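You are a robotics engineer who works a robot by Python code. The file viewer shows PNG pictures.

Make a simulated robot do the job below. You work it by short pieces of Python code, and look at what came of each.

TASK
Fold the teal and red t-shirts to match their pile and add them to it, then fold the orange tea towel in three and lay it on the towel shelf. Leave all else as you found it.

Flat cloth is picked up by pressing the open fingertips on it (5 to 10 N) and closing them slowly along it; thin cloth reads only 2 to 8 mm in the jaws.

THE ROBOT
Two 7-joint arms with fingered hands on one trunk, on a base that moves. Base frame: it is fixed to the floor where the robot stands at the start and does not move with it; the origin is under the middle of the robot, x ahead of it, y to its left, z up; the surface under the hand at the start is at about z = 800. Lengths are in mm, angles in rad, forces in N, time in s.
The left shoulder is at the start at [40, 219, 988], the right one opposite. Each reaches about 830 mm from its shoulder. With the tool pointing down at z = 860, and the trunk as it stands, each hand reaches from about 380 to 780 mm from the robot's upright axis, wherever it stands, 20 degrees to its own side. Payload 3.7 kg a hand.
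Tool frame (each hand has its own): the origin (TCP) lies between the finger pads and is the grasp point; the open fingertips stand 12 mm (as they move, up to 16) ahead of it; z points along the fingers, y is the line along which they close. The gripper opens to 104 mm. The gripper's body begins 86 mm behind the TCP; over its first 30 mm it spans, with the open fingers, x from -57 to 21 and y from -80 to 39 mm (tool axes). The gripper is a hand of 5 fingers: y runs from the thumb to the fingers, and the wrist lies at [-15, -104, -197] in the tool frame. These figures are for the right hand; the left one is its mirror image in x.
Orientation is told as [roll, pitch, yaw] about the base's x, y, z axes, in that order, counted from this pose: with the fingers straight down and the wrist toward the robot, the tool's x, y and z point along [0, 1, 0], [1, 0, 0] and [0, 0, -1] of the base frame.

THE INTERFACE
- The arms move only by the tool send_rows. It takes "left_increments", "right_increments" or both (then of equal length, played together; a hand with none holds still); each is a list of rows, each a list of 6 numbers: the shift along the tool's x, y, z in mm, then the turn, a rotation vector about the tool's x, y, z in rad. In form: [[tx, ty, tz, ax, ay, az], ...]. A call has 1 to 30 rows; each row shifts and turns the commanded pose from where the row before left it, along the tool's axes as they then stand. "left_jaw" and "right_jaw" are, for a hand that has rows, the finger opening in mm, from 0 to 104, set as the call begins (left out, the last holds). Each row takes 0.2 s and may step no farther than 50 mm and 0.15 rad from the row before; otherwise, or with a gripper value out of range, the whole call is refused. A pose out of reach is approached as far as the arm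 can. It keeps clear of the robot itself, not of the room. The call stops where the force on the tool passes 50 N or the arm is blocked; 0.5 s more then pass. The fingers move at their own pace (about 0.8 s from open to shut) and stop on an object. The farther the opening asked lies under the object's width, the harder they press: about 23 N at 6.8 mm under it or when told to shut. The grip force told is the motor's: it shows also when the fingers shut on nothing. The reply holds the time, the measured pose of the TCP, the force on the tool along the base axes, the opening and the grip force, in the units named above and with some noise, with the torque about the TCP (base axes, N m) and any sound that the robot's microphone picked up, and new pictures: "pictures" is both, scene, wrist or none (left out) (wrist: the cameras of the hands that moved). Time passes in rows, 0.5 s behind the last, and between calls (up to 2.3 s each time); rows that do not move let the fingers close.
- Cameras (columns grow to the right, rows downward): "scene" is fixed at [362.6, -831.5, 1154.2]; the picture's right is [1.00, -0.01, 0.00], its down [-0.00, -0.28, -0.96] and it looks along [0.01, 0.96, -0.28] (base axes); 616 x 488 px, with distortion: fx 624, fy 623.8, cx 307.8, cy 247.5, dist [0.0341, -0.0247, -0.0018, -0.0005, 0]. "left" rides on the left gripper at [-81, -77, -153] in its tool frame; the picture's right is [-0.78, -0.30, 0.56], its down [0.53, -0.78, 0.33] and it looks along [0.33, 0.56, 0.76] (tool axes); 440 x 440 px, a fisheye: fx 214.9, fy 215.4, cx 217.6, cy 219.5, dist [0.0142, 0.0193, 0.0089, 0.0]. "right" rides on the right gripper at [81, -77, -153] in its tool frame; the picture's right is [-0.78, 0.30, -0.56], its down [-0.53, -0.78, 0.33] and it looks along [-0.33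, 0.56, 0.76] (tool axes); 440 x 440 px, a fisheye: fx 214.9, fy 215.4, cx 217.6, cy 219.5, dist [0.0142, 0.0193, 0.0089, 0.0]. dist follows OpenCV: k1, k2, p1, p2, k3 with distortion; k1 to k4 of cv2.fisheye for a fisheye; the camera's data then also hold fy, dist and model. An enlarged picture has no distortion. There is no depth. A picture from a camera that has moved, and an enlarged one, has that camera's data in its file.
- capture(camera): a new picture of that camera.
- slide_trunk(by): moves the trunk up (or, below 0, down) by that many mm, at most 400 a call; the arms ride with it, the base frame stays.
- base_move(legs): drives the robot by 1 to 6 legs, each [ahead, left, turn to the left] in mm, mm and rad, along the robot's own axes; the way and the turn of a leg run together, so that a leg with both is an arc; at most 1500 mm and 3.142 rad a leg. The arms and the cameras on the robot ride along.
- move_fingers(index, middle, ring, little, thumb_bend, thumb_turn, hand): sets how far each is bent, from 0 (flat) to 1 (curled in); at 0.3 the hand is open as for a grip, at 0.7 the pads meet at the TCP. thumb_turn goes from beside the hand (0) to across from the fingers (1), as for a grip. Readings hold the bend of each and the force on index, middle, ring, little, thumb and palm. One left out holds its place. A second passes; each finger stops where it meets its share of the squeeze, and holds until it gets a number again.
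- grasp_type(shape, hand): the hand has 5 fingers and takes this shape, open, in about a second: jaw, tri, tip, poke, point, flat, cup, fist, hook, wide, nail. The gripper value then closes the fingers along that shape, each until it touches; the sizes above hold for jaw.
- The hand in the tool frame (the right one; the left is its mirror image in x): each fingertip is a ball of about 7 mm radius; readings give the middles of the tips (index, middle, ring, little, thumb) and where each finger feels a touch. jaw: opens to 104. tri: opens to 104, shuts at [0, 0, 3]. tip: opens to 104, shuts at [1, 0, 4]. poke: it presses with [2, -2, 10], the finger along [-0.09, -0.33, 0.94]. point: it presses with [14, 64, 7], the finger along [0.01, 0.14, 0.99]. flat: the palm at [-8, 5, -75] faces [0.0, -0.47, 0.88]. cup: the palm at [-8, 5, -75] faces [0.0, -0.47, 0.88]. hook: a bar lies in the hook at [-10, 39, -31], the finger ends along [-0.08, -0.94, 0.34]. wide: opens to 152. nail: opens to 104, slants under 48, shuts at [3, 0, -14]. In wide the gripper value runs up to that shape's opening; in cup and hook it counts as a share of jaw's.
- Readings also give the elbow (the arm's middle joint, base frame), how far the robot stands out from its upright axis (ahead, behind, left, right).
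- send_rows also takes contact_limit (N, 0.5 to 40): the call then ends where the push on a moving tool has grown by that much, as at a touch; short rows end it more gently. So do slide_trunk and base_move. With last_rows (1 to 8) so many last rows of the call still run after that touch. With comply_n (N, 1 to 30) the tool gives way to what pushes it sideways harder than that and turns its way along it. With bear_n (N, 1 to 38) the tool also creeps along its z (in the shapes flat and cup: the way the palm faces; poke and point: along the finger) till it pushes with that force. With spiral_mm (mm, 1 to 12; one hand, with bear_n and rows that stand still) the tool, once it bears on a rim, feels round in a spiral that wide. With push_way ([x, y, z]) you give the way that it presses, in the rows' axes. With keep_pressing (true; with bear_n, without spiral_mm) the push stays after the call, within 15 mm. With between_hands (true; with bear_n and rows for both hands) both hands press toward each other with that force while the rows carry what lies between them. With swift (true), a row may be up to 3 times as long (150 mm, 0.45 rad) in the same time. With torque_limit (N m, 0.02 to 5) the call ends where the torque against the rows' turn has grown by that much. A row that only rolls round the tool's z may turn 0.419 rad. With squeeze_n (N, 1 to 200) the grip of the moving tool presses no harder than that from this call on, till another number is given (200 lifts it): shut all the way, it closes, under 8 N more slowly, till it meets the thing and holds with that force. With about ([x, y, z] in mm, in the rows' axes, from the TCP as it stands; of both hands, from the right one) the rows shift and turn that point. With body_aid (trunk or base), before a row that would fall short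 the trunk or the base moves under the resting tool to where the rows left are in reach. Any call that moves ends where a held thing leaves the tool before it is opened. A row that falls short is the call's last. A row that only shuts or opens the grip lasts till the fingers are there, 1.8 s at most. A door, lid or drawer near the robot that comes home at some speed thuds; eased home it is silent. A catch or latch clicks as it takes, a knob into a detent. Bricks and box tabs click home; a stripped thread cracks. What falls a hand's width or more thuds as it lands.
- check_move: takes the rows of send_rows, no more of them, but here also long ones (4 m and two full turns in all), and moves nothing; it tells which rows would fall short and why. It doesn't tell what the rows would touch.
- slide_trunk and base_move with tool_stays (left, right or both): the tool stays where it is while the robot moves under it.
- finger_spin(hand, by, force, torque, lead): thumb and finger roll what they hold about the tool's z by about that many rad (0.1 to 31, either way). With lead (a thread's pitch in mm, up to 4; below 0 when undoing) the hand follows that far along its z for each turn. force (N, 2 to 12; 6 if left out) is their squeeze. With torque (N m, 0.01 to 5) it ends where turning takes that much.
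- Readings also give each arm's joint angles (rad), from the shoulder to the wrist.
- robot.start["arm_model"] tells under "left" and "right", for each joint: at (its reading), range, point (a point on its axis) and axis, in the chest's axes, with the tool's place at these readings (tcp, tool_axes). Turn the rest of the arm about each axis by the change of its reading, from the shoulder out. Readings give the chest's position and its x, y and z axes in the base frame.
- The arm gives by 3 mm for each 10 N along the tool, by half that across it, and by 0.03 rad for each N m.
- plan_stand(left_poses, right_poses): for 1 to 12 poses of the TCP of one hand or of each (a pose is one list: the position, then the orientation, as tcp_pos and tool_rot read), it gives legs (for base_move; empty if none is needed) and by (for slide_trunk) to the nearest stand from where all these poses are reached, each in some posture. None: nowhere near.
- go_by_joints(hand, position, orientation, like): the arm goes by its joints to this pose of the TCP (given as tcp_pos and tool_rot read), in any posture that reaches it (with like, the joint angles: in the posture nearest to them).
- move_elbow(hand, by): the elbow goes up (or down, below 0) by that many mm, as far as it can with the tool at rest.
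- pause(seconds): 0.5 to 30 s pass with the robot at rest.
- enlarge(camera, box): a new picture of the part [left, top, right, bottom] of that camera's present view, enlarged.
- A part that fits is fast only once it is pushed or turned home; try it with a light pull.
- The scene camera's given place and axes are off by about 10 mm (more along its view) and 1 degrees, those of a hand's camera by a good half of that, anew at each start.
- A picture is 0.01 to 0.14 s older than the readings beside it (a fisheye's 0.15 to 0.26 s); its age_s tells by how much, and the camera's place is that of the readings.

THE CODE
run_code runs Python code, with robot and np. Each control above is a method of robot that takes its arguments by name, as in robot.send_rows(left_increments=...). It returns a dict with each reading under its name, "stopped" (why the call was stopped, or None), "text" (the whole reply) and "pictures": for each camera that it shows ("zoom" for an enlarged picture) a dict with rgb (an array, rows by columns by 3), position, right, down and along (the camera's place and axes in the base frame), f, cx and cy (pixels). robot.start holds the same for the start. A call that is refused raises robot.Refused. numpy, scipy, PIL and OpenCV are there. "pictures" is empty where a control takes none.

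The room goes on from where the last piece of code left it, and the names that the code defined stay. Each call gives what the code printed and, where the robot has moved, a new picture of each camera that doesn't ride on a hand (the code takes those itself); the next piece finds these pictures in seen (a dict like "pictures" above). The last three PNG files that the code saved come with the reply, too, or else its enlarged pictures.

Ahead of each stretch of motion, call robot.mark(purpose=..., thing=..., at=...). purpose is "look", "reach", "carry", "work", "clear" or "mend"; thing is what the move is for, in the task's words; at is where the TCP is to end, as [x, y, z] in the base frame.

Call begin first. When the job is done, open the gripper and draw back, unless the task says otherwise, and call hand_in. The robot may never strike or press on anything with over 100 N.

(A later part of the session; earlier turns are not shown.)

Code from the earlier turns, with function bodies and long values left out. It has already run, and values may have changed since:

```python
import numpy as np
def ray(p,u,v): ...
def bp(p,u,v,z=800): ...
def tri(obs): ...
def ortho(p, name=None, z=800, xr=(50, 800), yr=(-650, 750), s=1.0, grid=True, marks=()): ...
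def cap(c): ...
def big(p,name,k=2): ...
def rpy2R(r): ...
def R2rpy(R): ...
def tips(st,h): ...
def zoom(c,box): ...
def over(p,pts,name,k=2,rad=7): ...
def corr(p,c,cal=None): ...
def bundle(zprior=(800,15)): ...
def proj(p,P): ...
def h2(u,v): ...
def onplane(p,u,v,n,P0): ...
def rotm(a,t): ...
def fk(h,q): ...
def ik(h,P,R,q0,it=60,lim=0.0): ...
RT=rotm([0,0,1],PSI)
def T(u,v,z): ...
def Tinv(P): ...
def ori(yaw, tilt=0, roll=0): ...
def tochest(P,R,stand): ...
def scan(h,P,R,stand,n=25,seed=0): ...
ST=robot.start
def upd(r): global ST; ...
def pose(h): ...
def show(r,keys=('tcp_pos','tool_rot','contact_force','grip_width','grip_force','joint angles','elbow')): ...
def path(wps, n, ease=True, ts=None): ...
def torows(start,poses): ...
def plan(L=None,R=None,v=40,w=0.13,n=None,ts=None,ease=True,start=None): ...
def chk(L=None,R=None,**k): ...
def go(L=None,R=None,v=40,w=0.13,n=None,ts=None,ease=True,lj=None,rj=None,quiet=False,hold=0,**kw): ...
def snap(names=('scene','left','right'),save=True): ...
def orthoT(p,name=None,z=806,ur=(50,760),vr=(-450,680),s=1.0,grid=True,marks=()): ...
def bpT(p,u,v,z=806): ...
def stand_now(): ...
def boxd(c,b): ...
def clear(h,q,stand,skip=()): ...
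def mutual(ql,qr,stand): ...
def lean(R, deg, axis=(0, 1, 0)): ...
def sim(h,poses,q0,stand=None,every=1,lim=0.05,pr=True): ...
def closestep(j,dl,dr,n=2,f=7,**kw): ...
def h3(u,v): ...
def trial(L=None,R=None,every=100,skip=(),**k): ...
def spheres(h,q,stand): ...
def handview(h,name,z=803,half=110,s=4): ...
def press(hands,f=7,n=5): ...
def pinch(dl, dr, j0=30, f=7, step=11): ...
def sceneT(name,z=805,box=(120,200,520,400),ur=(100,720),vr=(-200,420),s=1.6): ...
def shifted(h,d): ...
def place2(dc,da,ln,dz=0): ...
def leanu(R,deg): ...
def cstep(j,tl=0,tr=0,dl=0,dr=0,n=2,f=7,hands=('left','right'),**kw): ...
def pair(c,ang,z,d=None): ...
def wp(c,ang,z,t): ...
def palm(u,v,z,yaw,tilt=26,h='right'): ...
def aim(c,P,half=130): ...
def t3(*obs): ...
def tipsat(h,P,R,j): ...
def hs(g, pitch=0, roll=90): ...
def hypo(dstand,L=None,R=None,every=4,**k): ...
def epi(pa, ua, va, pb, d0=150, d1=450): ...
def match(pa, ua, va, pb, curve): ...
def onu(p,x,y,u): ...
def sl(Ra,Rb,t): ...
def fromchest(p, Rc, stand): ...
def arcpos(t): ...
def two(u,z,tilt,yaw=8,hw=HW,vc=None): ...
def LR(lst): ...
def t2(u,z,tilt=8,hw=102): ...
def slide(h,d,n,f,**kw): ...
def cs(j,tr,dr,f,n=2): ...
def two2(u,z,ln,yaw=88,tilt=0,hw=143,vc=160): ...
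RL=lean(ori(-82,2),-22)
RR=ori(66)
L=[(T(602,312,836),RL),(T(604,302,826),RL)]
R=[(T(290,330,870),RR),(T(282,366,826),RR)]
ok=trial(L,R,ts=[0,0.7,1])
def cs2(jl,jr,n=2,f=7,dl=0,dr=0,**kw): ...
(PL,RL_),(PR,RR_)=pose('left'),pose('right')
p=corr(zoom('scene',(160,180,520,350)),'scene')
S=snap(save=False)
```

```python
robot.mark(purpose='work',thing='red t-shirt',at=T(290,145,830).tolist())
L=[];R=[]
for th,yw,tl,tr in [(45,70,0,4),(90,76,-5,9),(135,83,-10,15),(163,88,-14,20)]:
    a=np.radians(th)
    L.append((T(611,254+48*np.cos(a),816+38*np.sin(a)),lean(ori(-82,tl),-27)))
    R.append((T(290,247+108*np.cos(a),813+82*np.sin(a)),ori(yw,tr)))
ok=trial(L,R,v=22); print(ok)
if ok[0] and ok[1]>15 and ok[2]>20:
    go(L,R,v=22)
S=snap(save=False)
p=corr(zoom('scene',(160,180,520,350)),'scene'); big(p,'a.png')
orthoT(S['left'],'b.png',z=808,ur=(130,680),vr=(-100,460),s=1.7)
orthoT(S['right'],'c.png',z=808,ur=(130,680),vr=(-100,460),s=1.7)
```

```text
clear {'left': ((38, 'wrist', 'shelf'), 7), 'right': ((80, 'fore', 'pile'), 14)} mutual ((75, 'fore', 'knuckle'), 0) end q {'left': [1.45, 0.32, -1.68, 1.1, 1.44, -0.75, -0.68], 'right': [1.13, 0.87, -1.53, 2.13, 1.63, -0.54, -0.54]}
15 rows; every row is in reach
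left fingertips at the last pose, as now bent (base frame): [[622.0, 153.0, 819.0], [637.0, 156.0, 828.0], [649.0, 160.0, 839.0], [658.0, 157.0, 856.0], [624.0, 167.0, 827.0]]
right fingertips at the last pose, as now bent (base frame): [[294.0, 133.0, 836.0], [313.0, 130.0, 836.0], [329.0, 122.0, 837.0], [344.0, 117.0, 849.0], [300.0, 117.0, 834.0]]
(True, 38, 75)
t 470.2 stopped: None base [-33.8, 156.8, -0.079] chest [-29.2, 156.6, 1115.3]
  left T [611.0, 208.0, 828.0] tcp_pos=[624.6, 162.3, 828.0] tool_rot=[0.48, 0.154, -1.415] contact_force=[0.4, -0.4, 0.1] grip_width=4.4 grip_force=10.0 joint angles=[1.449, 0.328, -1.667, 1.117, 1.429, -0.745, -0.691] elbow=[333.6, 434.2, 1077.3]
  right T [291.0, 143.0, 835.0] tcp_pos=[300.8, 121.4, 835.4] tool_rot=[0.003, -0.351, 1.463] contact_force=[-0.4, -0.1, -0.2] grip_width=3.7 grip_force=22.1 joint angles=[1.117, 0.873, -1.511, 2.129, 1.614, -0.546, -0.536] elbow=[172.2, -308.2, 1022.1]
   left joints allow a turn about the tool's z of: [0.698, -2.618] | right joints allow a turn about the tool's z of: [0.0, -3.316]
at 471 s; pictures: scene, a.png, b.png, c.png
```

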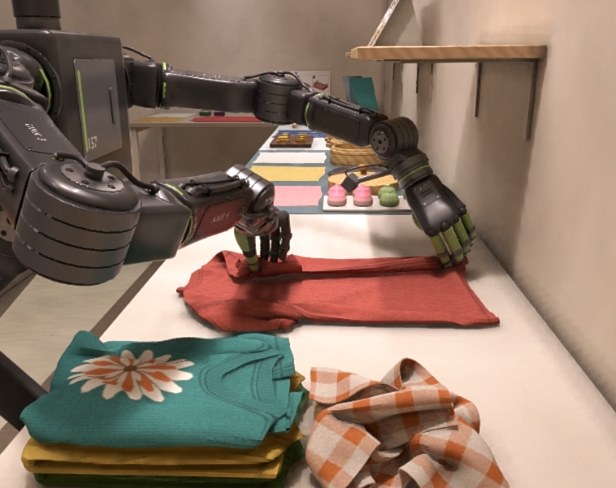

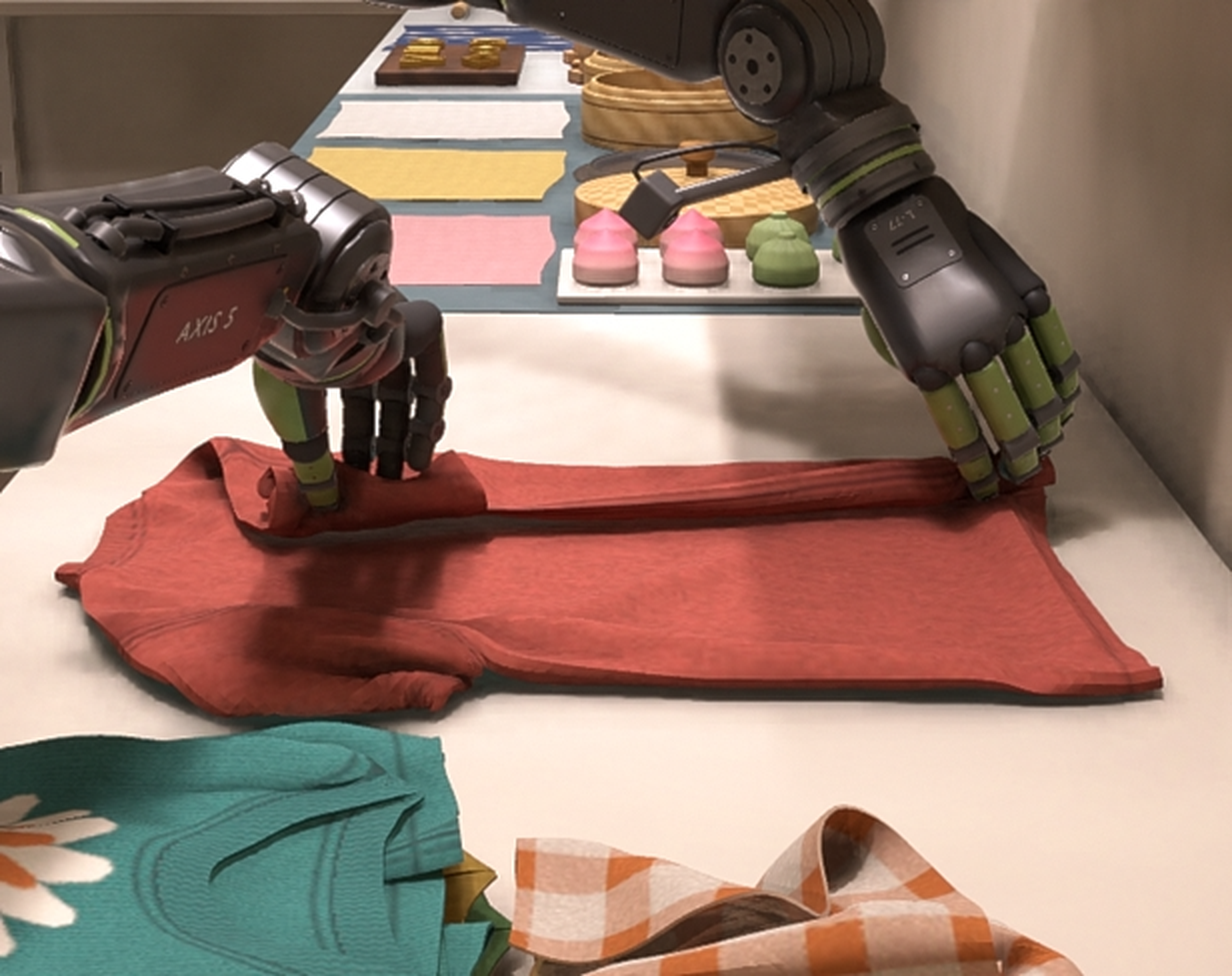

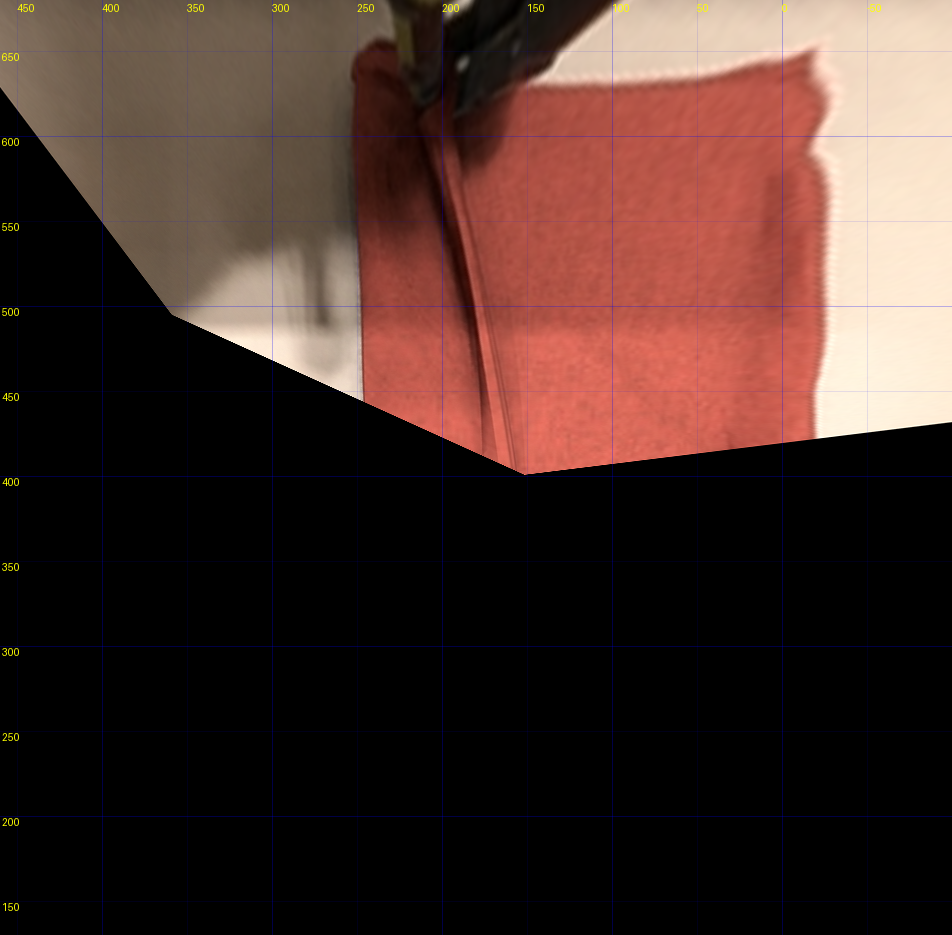

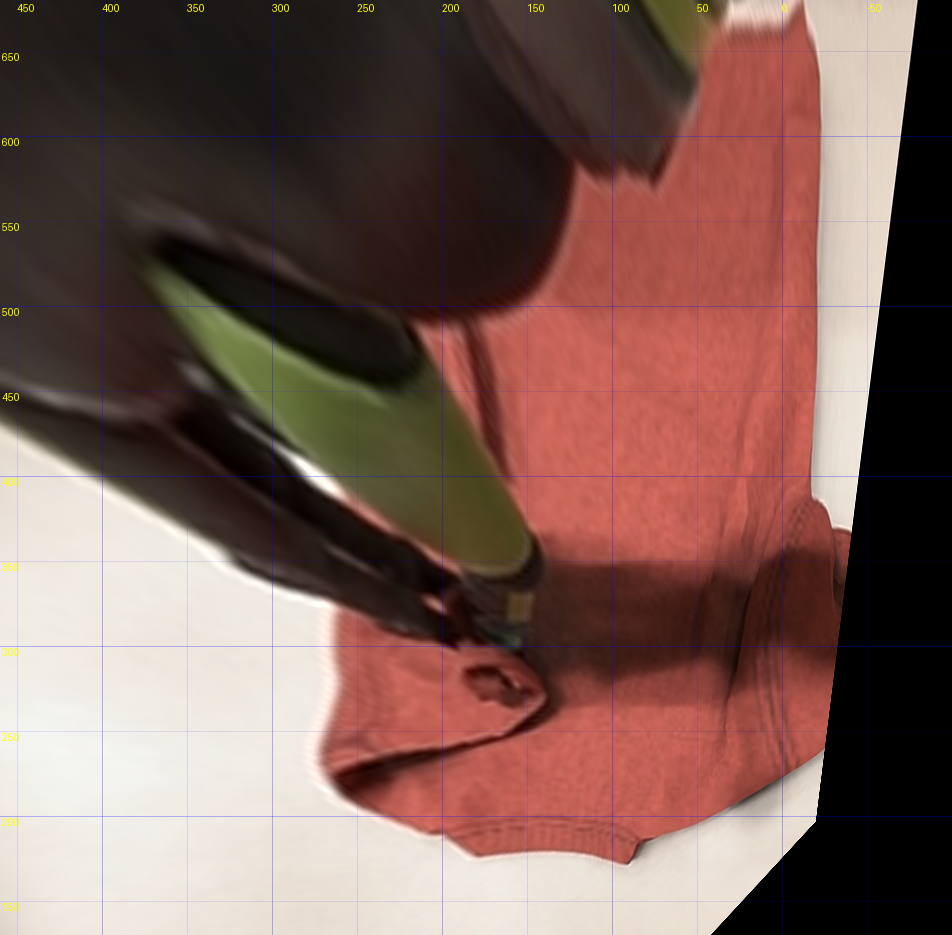

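```python
L=[(T(611,203,823),lean(ori(-82,-16),-27))]
R=[(T(290,119,825),ori(88,22))]
ok=trial(L,R,v=10); print(ok)
if ok[0] and ok[1]>15 and ok[2]>20:
    go(L,R,v=10)
pb=corr(zoom('right',(0,0,440,440)),'right')
ps=corr(zoom('scene',(160,220,340,340)),'scene'); big(ps,'a.png')
big(pb,'b.png')
orthoT(pb,'c.png',z=812,ur=(150,420),vr=(20,320),s=3)
```

```text
clear {'left': ((54, 'fore', 'shelf'), 0), 'right': ((66, 'fore', 'pile'), 3)} mutual ((120, 'cam', 'knuckle'), 0) end q {'left': [1.45, 0.29, -1.69, 1.09, 1.4, -0.77, -0.65], 'right': [1.04, 0.95, -1.48, 2.11, 1.78, -0.53, -0.77]}
4 rows; every row is in reach
left fingertips at the last pose, as now bent (base frame): [[622.0, 148.0, 814.0], [637.0, 151.0, 823.0], [649.0, 155.0, 833.0], [658.0, 152.0, 850.0], [624.0, 162.0, 822.0]]
right fingertips at the last pose, as now bent (base frame): [[292.0, 109.0, 826.0], [310.0, 105.0, 825.0], [327.0, 98.0, 827.0], [341.0, 93.0, 839.0], [296.0, 93.0, 823.0]]
(True, 54, 120)
t 472.1 stopped: None base [-33.8, 156.8, -0.079] chest [-29.3, 156.4, 1115.3]
  left T [611.0, 201.0, 822.0] tcp_pos=[623.8, 154.9, 822.1] tool_rot=[0.471, 0.19, -1.392] contact_force=[-0.2, 1.1, -0.4] grip_width=4.4 grip_force=9.9 joint angles=[1.452, 0.283, -1.684, 1.079, 1.405, -0.773, -0.648] elbow=[334.9, 420.2, 1079.3]
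  right T [290.0, 119.0, 826.0] tcp_pos=[298.4, 97.0, 825.6] tool_rot=[0.001, -0.384, 1.462] contact_force=[0.3, 0.4, -0.4] grip_width=3.7 grip_force=22.1 joint angles=[1.04, 0.955, -1.473, 2.119, 1.765, -0.534, -0.754] elbow=[147.4, -325.6, 1018.4]
   left joints allow a turn about the tool's z of: [0.698, -2.443] | right joints allow a turn about the tool's z of: [0.175, -3.316]
at 472 s; pictures: scene, a.png, b.png, c.png
```

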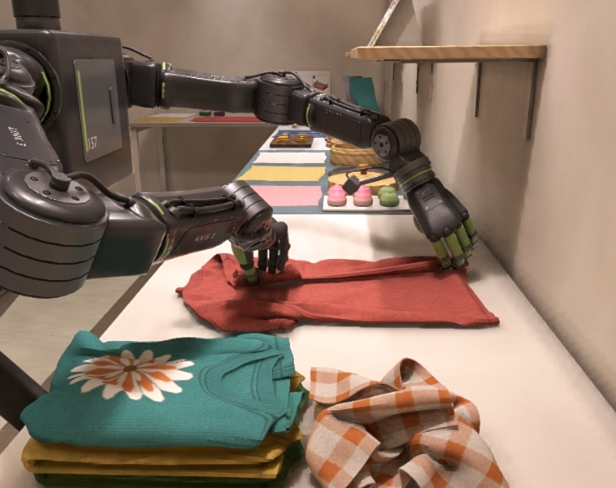

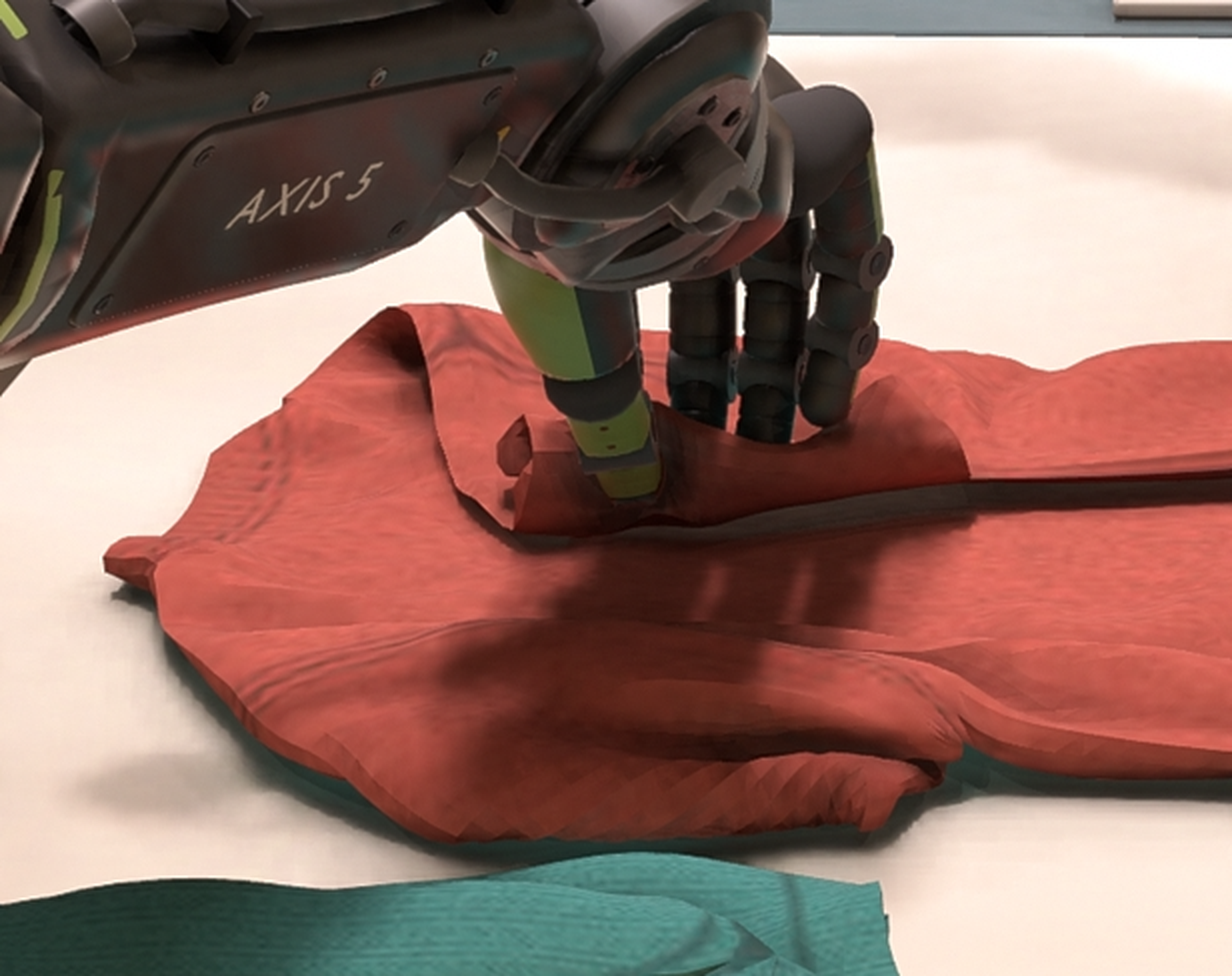

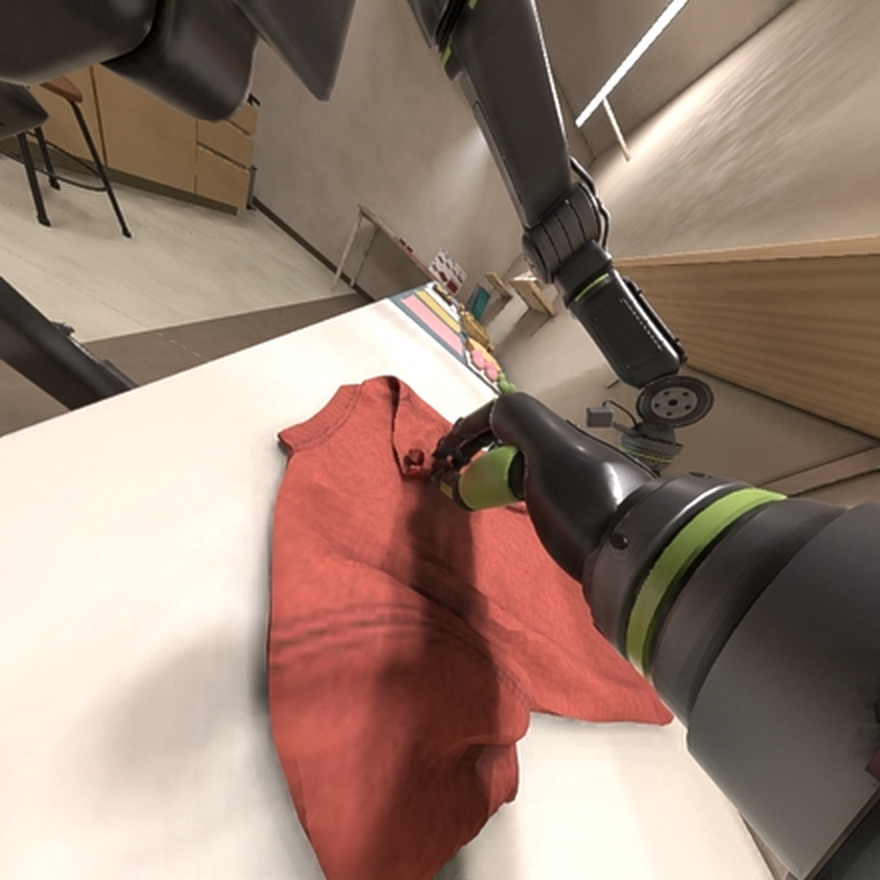

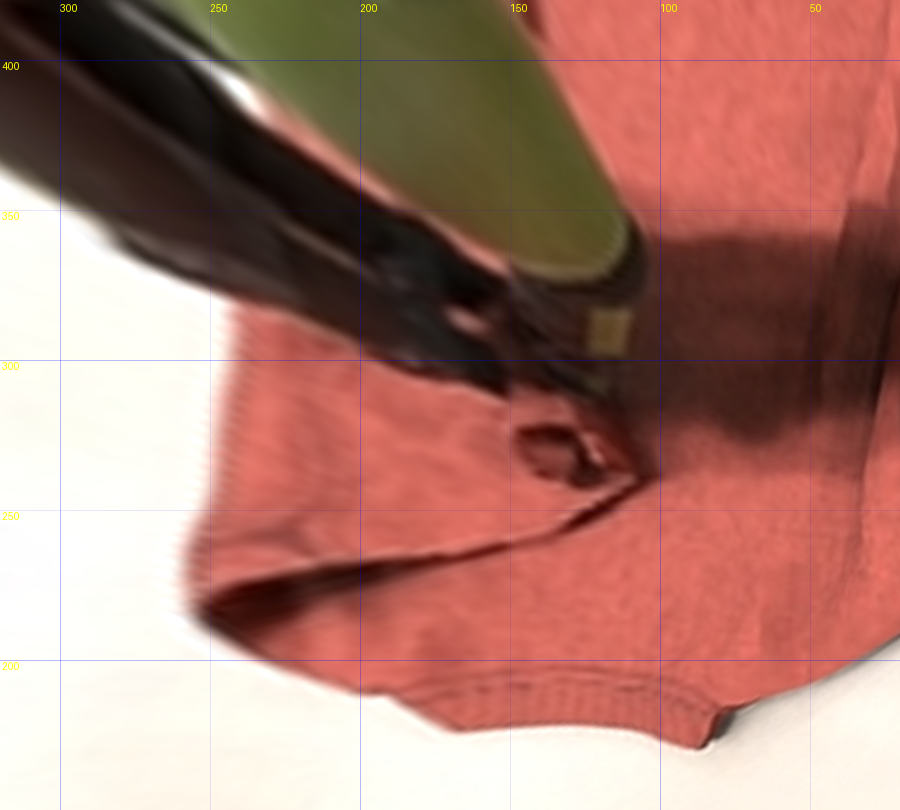

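```python
robot.mark(purpose='clear',thing='red t-shirt',at=T(290,50,850).tolist())
L=[(T(611,195,825),lean(ori(-82,-12),-27)),(T(611,178,828),lean(ori(-82,-6),-27)),(T(611,152,833),lean(ori(-82,-3),-27)),(T(608,135,848),lean(ori(-82,0),-27))]
R=[(T(290,113,825),ori(88,12)),(T(290,98,824),ori(88,0)),(T(290,68,824.5),ori(88,-8)),(T(290,52,850),ori(88,-8))]
ok=trial(L,R,v=9,ts=[0,0.22,0.45,0.75,1]); print(ok)
if ok[0] and ok[1]>15 and ok[2]>20:
    go(L,R,v=9,ts=[0,0.22,0.45,0.75,1],ease=False,lj=26,rj=26)
S=snap(save=False)
p=corr(zoom('scene',(160,180,520,350)),'scene'); big(p,'a.png')
orthoT(S['left'],'b.png',z=808,ur=(130,680),vr=(-100,460),s=1.7)
orthoT(S['right'],'c.png',z=808,ur=(130,680),vr=(-100,460),s=1.7)
```

```text
clear {'left': ((53, 'wrist', 'shelf'), 18), 'right': ((68, 'fore', 'pile'), 0)} mutual ((122, 'cam', 'knuckle'), 8) end q {'left': [1.38, 0.27, -1.54, 1.08, 1.57, -0.64, -0.86], 'right': [1.39, 0.89, -1.57, 2.2, 1.53, -1.03, -0.27]}
19 rows; every row is in reach
left fingertips at the last pose, as now bent (base frame): [[614.0, 81.0, 843.0], [628.0, 85.0, 851.0], [641.0, 90.0, 861.0], [649.0, 89.0, 878.0], [617.0, 97.0, 847.0]]
right fingertips at the last pose, as now bent (base frame): [[286.0, 41.0, 845.0], [305.0, 37.0, 845.0], [321.0, 31.0, 849.0], [336.0, 33.0, 862.0], [290.0, 27.0, 850.0]]
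(True, 53, 122)
t 476.1 stopped: None base [-33.8, 156.8, -0.079] chest [-29.4, 156.3, 1114.8]
  left T [608.0, 138.0, 848.0] tcp_pos=[616.3, 92.4, 848.0] tool_rot=[0.467, -0.069, -1.518] contact_force=[0.0, -0.2, -0.7] grip_width=25.4 grip_force=0.0 joint angles=[1.386, 0.274, -1.543, 1.08, 1.58, -0.641, -0.862] elbow=[333.5, 418.3, 1061.7]
  right T [290.0, 53.0, 850.0] tcp_pos=[293.1, 30.9, 849.9] tool_rot=[0.001, 0.134, 1.461] contact_force=[0.7, -0.3, 0.3] grip_width=25.7 grip_force=0.0 joint angles=[1.4, 0.906, -1.576, 2.211, 1.529, -1.028, -0.262] elbow=[183.2, -314.9, 1079.6]
   left joints allow a turn about the tool's z of: [0.698, -0.175] | right joints allow a turn about the tool's z of: [2.618, -3.316]
at 476 s; pictures: scene, a.png, b.png, c.png
```

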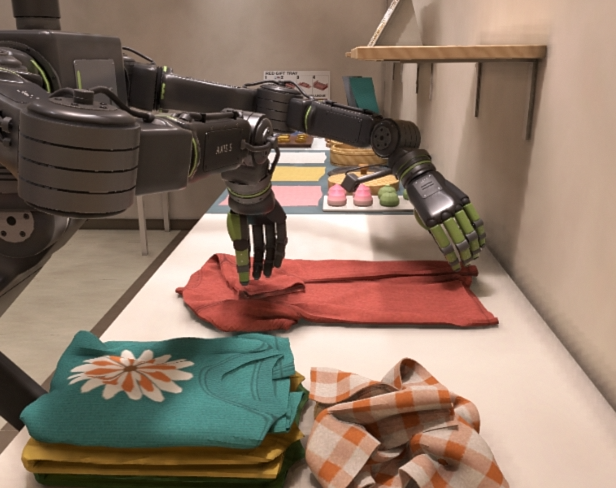

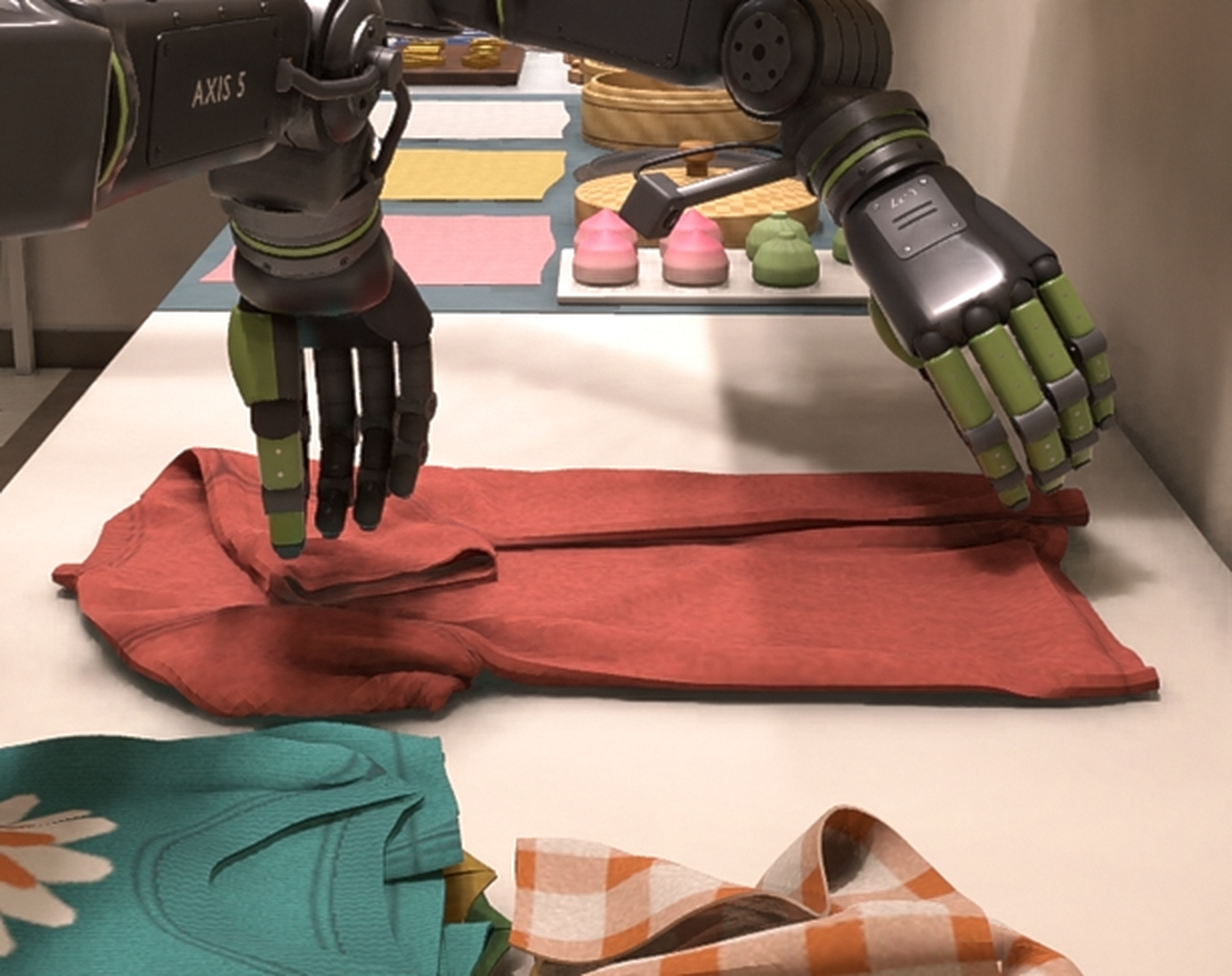

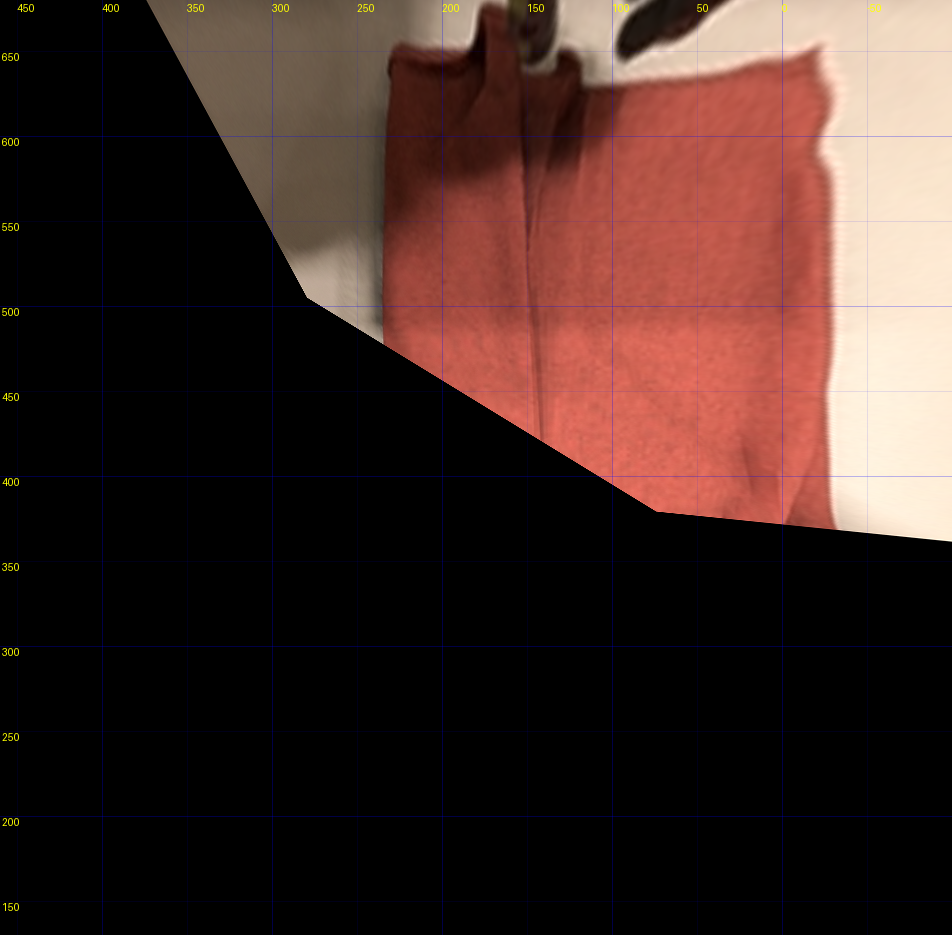

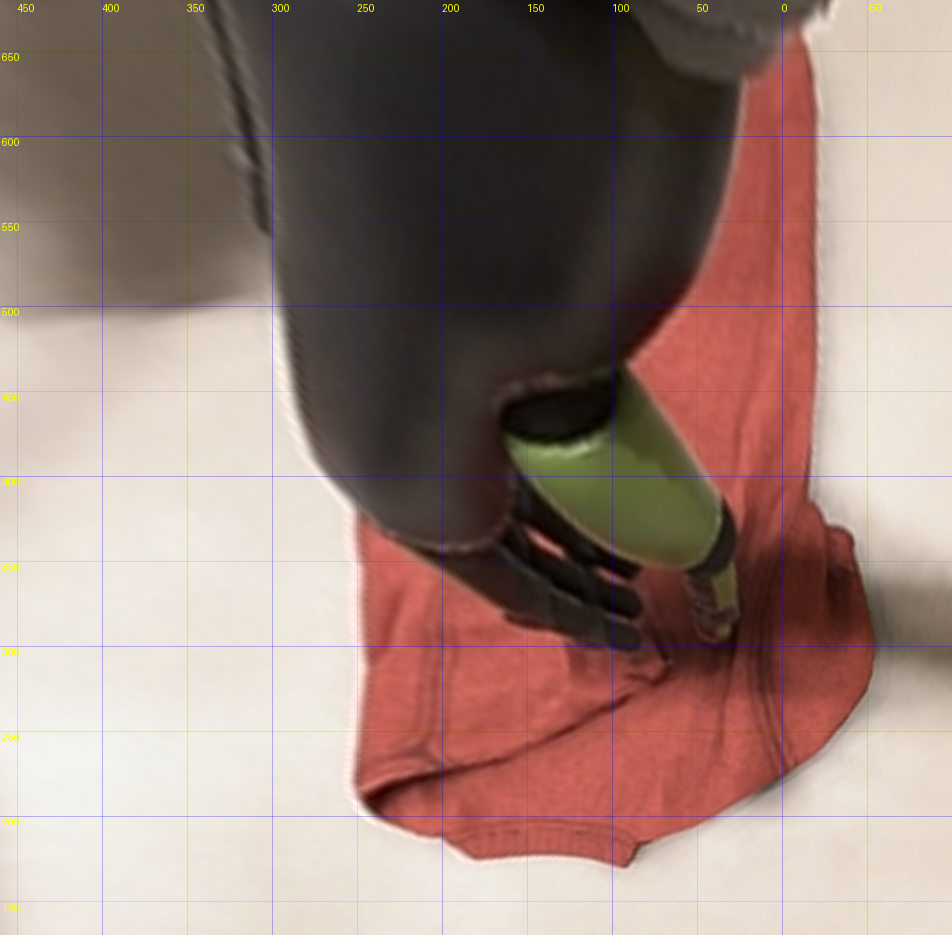

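```python
robot.mark(purpose='reach',thing='red t-shirt',at=T(298,-35,830).tolist())
r=upd(robot.base_move(legs=[[8,-100,0]])); show(r); print(stand_now())
S=snap(save=False)
handview('left','a.png',z=806,half=130,s=3.4); handview('right','b.png',z=808,half=130,s=3.4)
p=corr(zoom('scene',(160,180,520,350)),'scene'); big(p,'c.png')
```

```text
t 477.8 stopped: None base [-33.6, 58.0, -0.078] chest [-27.4, 54.4, 1114.5]
  left T [616.0, 35.0, 849.0] tcp_pos=[617.2, -10.6, 848.8] tool_rot=[0.467, -0.067, -1.518] contact_force=[-0.6, -1.0, -1.0] grip_width=25.4 grip_force=0.0 joint angles=[1.386, 0.274, -1.543, 1.08, 1.58, -0.641, -0.862] elbow=[334.1, 317.3, 1061.2]
  right T [297.0, -48.0, 851.0] tcp_pos=[292.8, -70.0, 851.0] tool_rot=[-0.006, 0.139, 1.458] contact_force=[0.6, -0.2, -0.6] grip_width=26.2 grip_force=0.0 joint angles=[1.401, 0.904, -1.578, 2.217, 1.517, -1.028, -0.25] elbow=[184.6, -413.2, 1076.4]
(np.float64(-31.356156938355625), np.float64(52.21983743805808), np.float64(-0.21907080202042076), np.float64(1114.5))
at 478 s; pictures: scene, a.png, b.png, c.png
```

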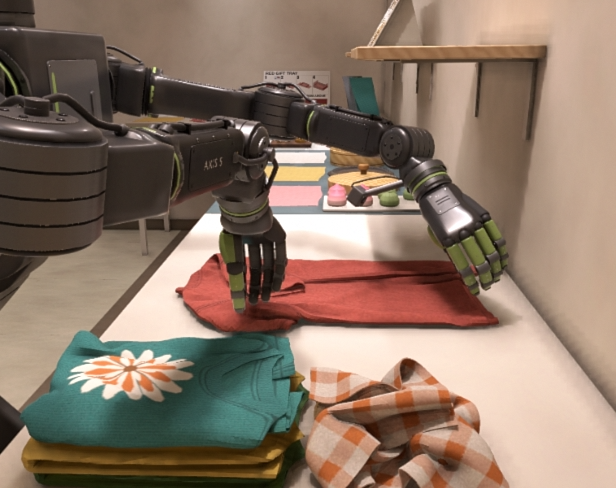

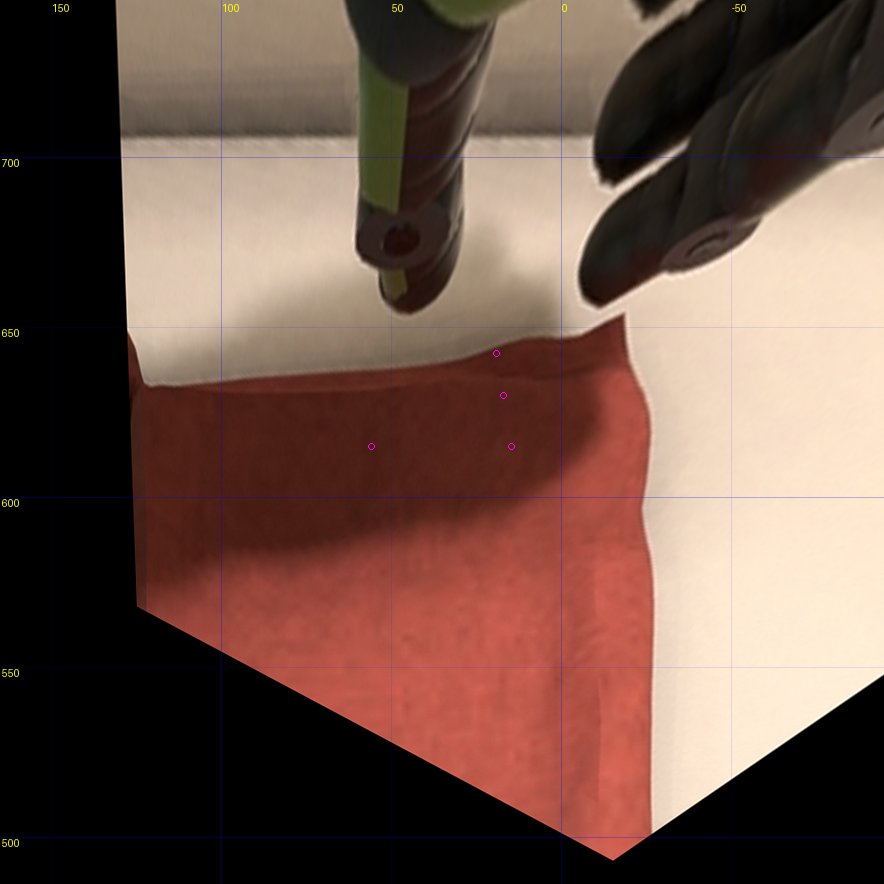

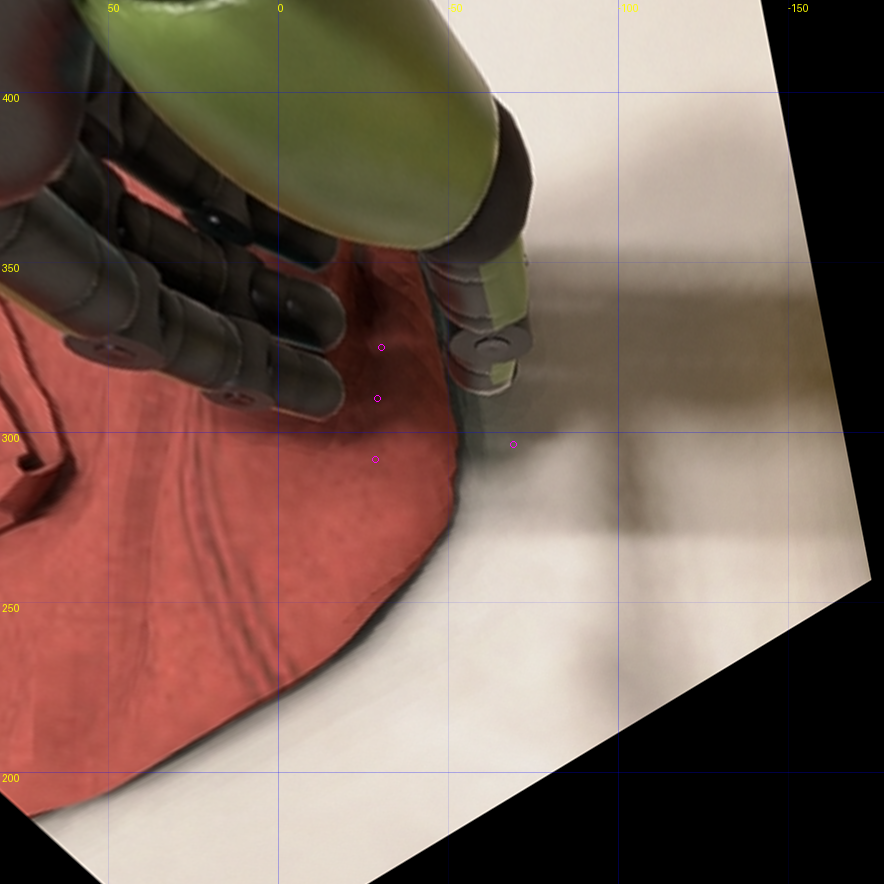

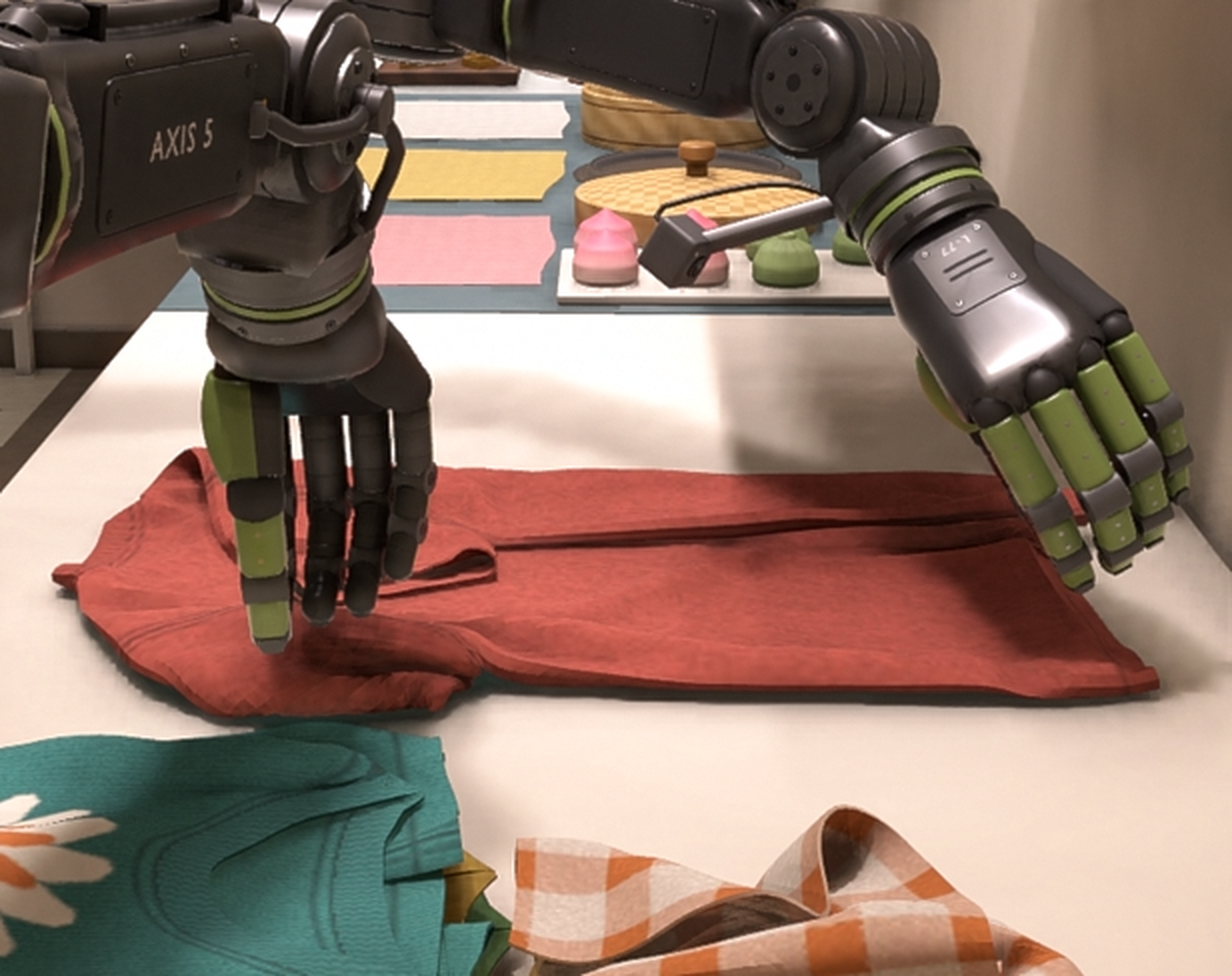

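```python
RL=lean(ori(-84,0),-22); RR=ori(92,3)
L=[(T(613,0,838),RL),(T(613,-10,817),RL)]
R=[(T(286,-40,840),ori(91,0)),(T(282,-38,820),RR)]
ok=trial(L,R,v=20); print(ok)
print(tipsat('left',*L[-1],28),tipsat('right',*R[-1],34))
if ok[0] and ok[1]>15 and ok[2]>20:
    go(L,R,v=20,lj=28,rj=34)
handview('left','a.png',z=804); handview('right','b.png',z=806)
```

```text
clear {'left': ((52, 'wrist', 'shelf'), 0), 'right': ((61, 'flange', 'pile'), 4)} mutual ((123, 'cam', 'knuckle'), 1) end q {'left': [1.34, 0.09, -1.51, 0.83, 1.68, -0.71, -1.0], 'right': [1.24, 0.98, -1.59, 2.2, 1.58, -0.81, -0.51]}
5 rows; every row is in reach
left fingertips at the last pose, as now bent (base frame): [[607.0, -74.0, 811.0], [623.0, -74.0, 818.0], [636.0, -73.0, 827.0], [647.0, -75.0, 844.0], [611.0, -33.0, 813.0]]
right fingertips at the last pose, as now bent (base frame): [[274.0, -38.0, 817.0], [291.0, -38.0, 816.0], [307.0, -39.0, 819.0], [323.0, -37.0, 833.0], [278.0, -79.0, 815.0]]
(True, 52, 123)
[[611. -32. 813.]
 [627. -30. 818.]
 [641. -28. 828.]
 [648. -27. 850.]
 [612.  11. 814.]] [[275. -14. 818.]
 [292. -13. 817.]
 [309. -13. 821.]
 [324. -13. 838.]
 [283. -62. 816.]]
t 479.1 stopped: None base [-33.6, 58.1, -0.078] chest [-29.3, 55.4, 1116.0]
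  left T [614.0, -8.0, 817.0] tcp_pos=[611.8, -53.9, 816.8] tool_rot=[0.385, -0.043, -1.55] contact_force=[-0.5, 0.3, 0.2] grip_width=27.0 grip_force=0.0 joint angles=[1.33, 0.082, -1.489, 0.822, 1.662, -0.721, -1.011] elbow=[331.7, 257.2, 1040.6]
  right T [282.0, -36.0, 819.0] tcp_pos=[278.7, -56.4, 819.1] tool_rot=[0.004, -0.05, 1.533] contact_force=[-0.5, -1.2, 0.3] grip_width=32.7 grip_force=0.2 joint angles=[1.237, 0.986, -1.574, 2.203, 1.58, -0.819, -0.515] elbow=[157.0, -430.4, 1052.1]
   left joints allow a turn about the tool's z of: [0.349, -0.175] | right joints allow a turn about the tool's z of: [0.873, -3.316]
at 479 s; pictures: scene, a.png, b.png
```

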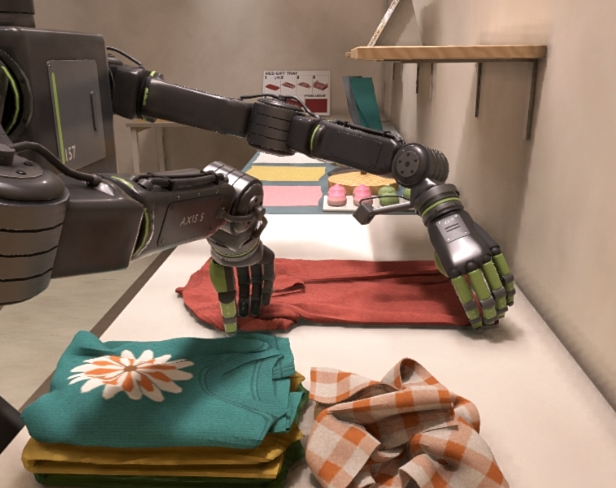

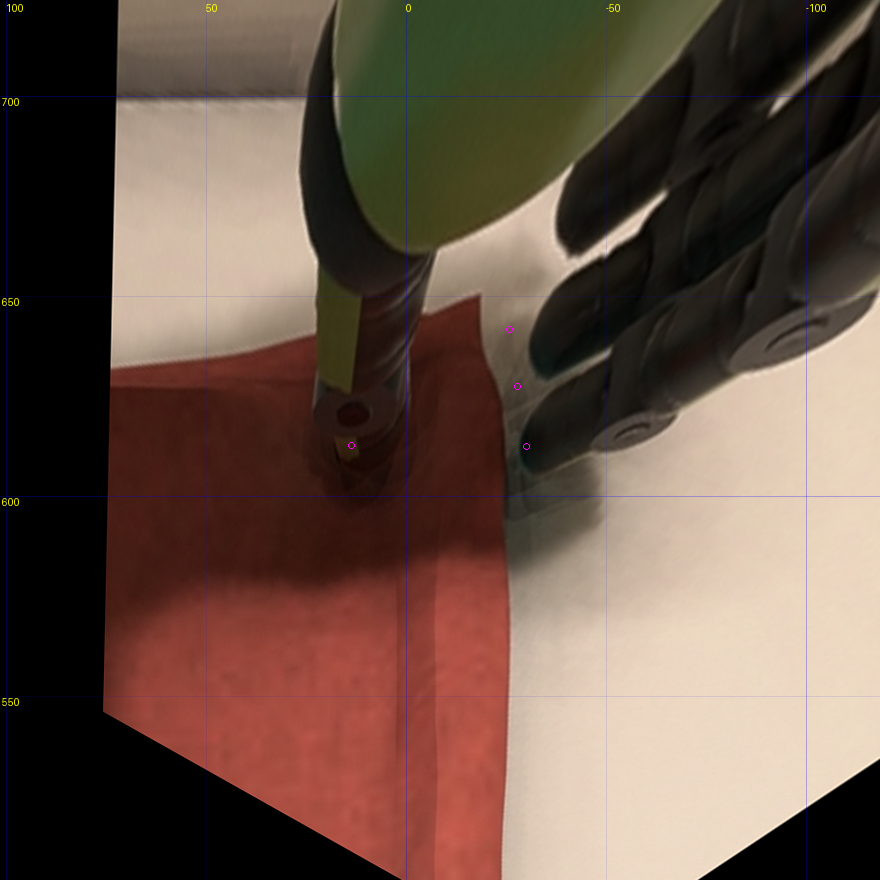

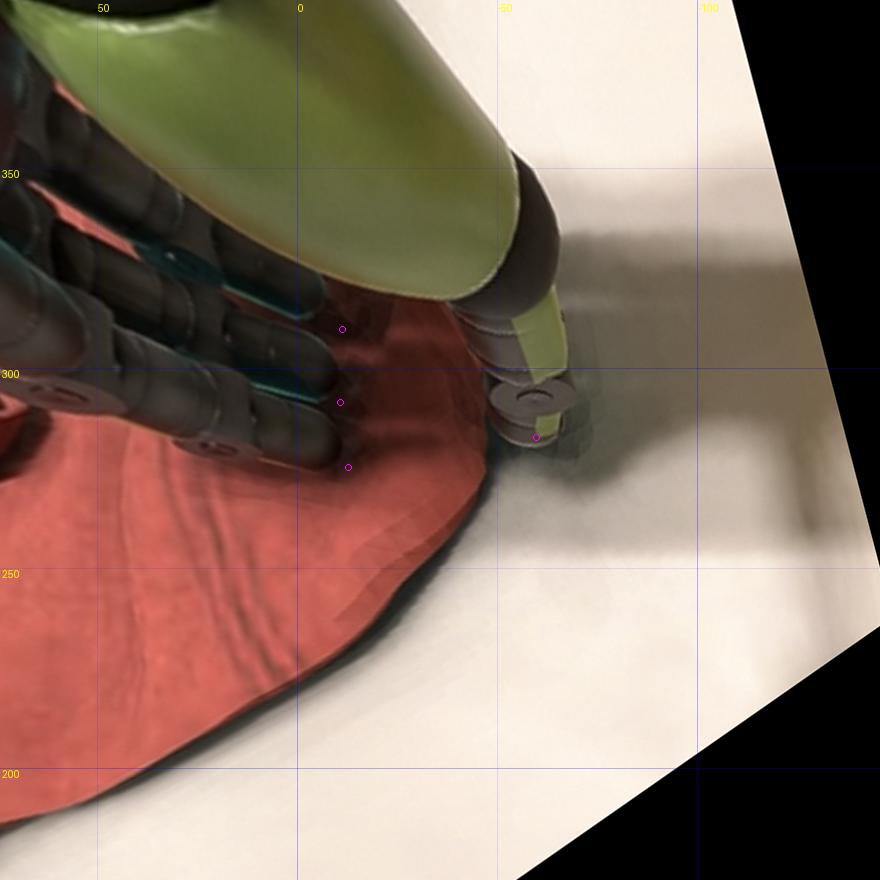

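```python
robot.mark(purpose='work',thing='red t-shirt',at=T(282,-34,838).tolist())
cs2(28,34,n=4,squeeze_n=22)
cs2(19,25); cs2(12,17); cs2(6,9); cs2(0,0,n=3)
(PL,RL_),(PR,RR_)=pose('left'),pose('right')
go([(PL+RT@np.array([0,4,18.]),RL_)],[(PR+RT@np.array([0,4,28.]),RR_)],v=12)
p=corr(zoom('scene',(160,200,520,350)),'scene'); big(p,'a.png')
S=snap(save=False)
orthoT(S['left'],'b.png',z=808,ur=(330,680),vr=(-100,300),s=2.2)
orthoT(S['right'],'c.png',z=808,ur=(130,480),vr=(-100,300),s=2.2)
```

```text
28 34 [('l', 5.2, 28.7, 0.2, [803.2, 809.1, 804.5]), ('r', 8.8, 33.6, 0.0, [802.2, 804.1, 801.9])] None
19 25 [('l', 9.5, 11.6, 0.7, [800.5, 807.9, 802.6]), ('r', 6.9, 19.1, 0.8, [803.6, 804.7, 802.9])] None
12 17 [('l', 8.9, 10.7, 0.2, [799.8, 808.2, 802.9]), ('r', 8.5, 15.0, 1.3, [805.0, 804.6, 804.7])] None
6 9 [('l', 7.7, 8.0, 10.6, [801.1, 809.4, 804.4]), ('r', 8.0, 9.4, 5.4, [805.1, 805.3, 806.6])] None
0 0 [('l', 6.6, 3.9, 22.2, [801.3, 810.2, 805.7]), ('r', 7.7, 4.8, 22.0, [803.8, 805.7, 806.0])] None
t 487.2 stopped: None base [-33.6, 58.1, -0.078] chest [-27.7, 55.4, 1114.6]
  left T [615.0, -4.0, 828.0] tcp_pos=[613.3, -50.0, 827.8] tool_rot=[0.38, -0.038, -1.549] contact_force=[-0.5, -0.9, 0.2] grip_width=0.8 grip_force=10.1 joint angles=[1.346, 0.087, -1.47, 0.824, 1.658, -0.752, -1.007] elbow=[335.8, 260.1, 1045.1]
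  right T [282.0, -33.0, 837.0] tcp_pos=[278.6, -53.6, 836.6] tool_rot=[0.003, -0.052, 1.531] contact_force=[0.8, -0.7, 0.4] grip_width=2.5 grip_force=21.7 joint angles=[1.267, 0.981, -1.543, 2.225, 1.6, -0.853, -0.476] elbow=[156.0, -430.5, 1057.3]
   left joints allow a turn about the tool's z of: [0.349, -0.175] | right joints allow a turn about the tool's z of: [0.873, -3.316]
at 488 s; pictures: scene, a.png, b.png, c.png
```

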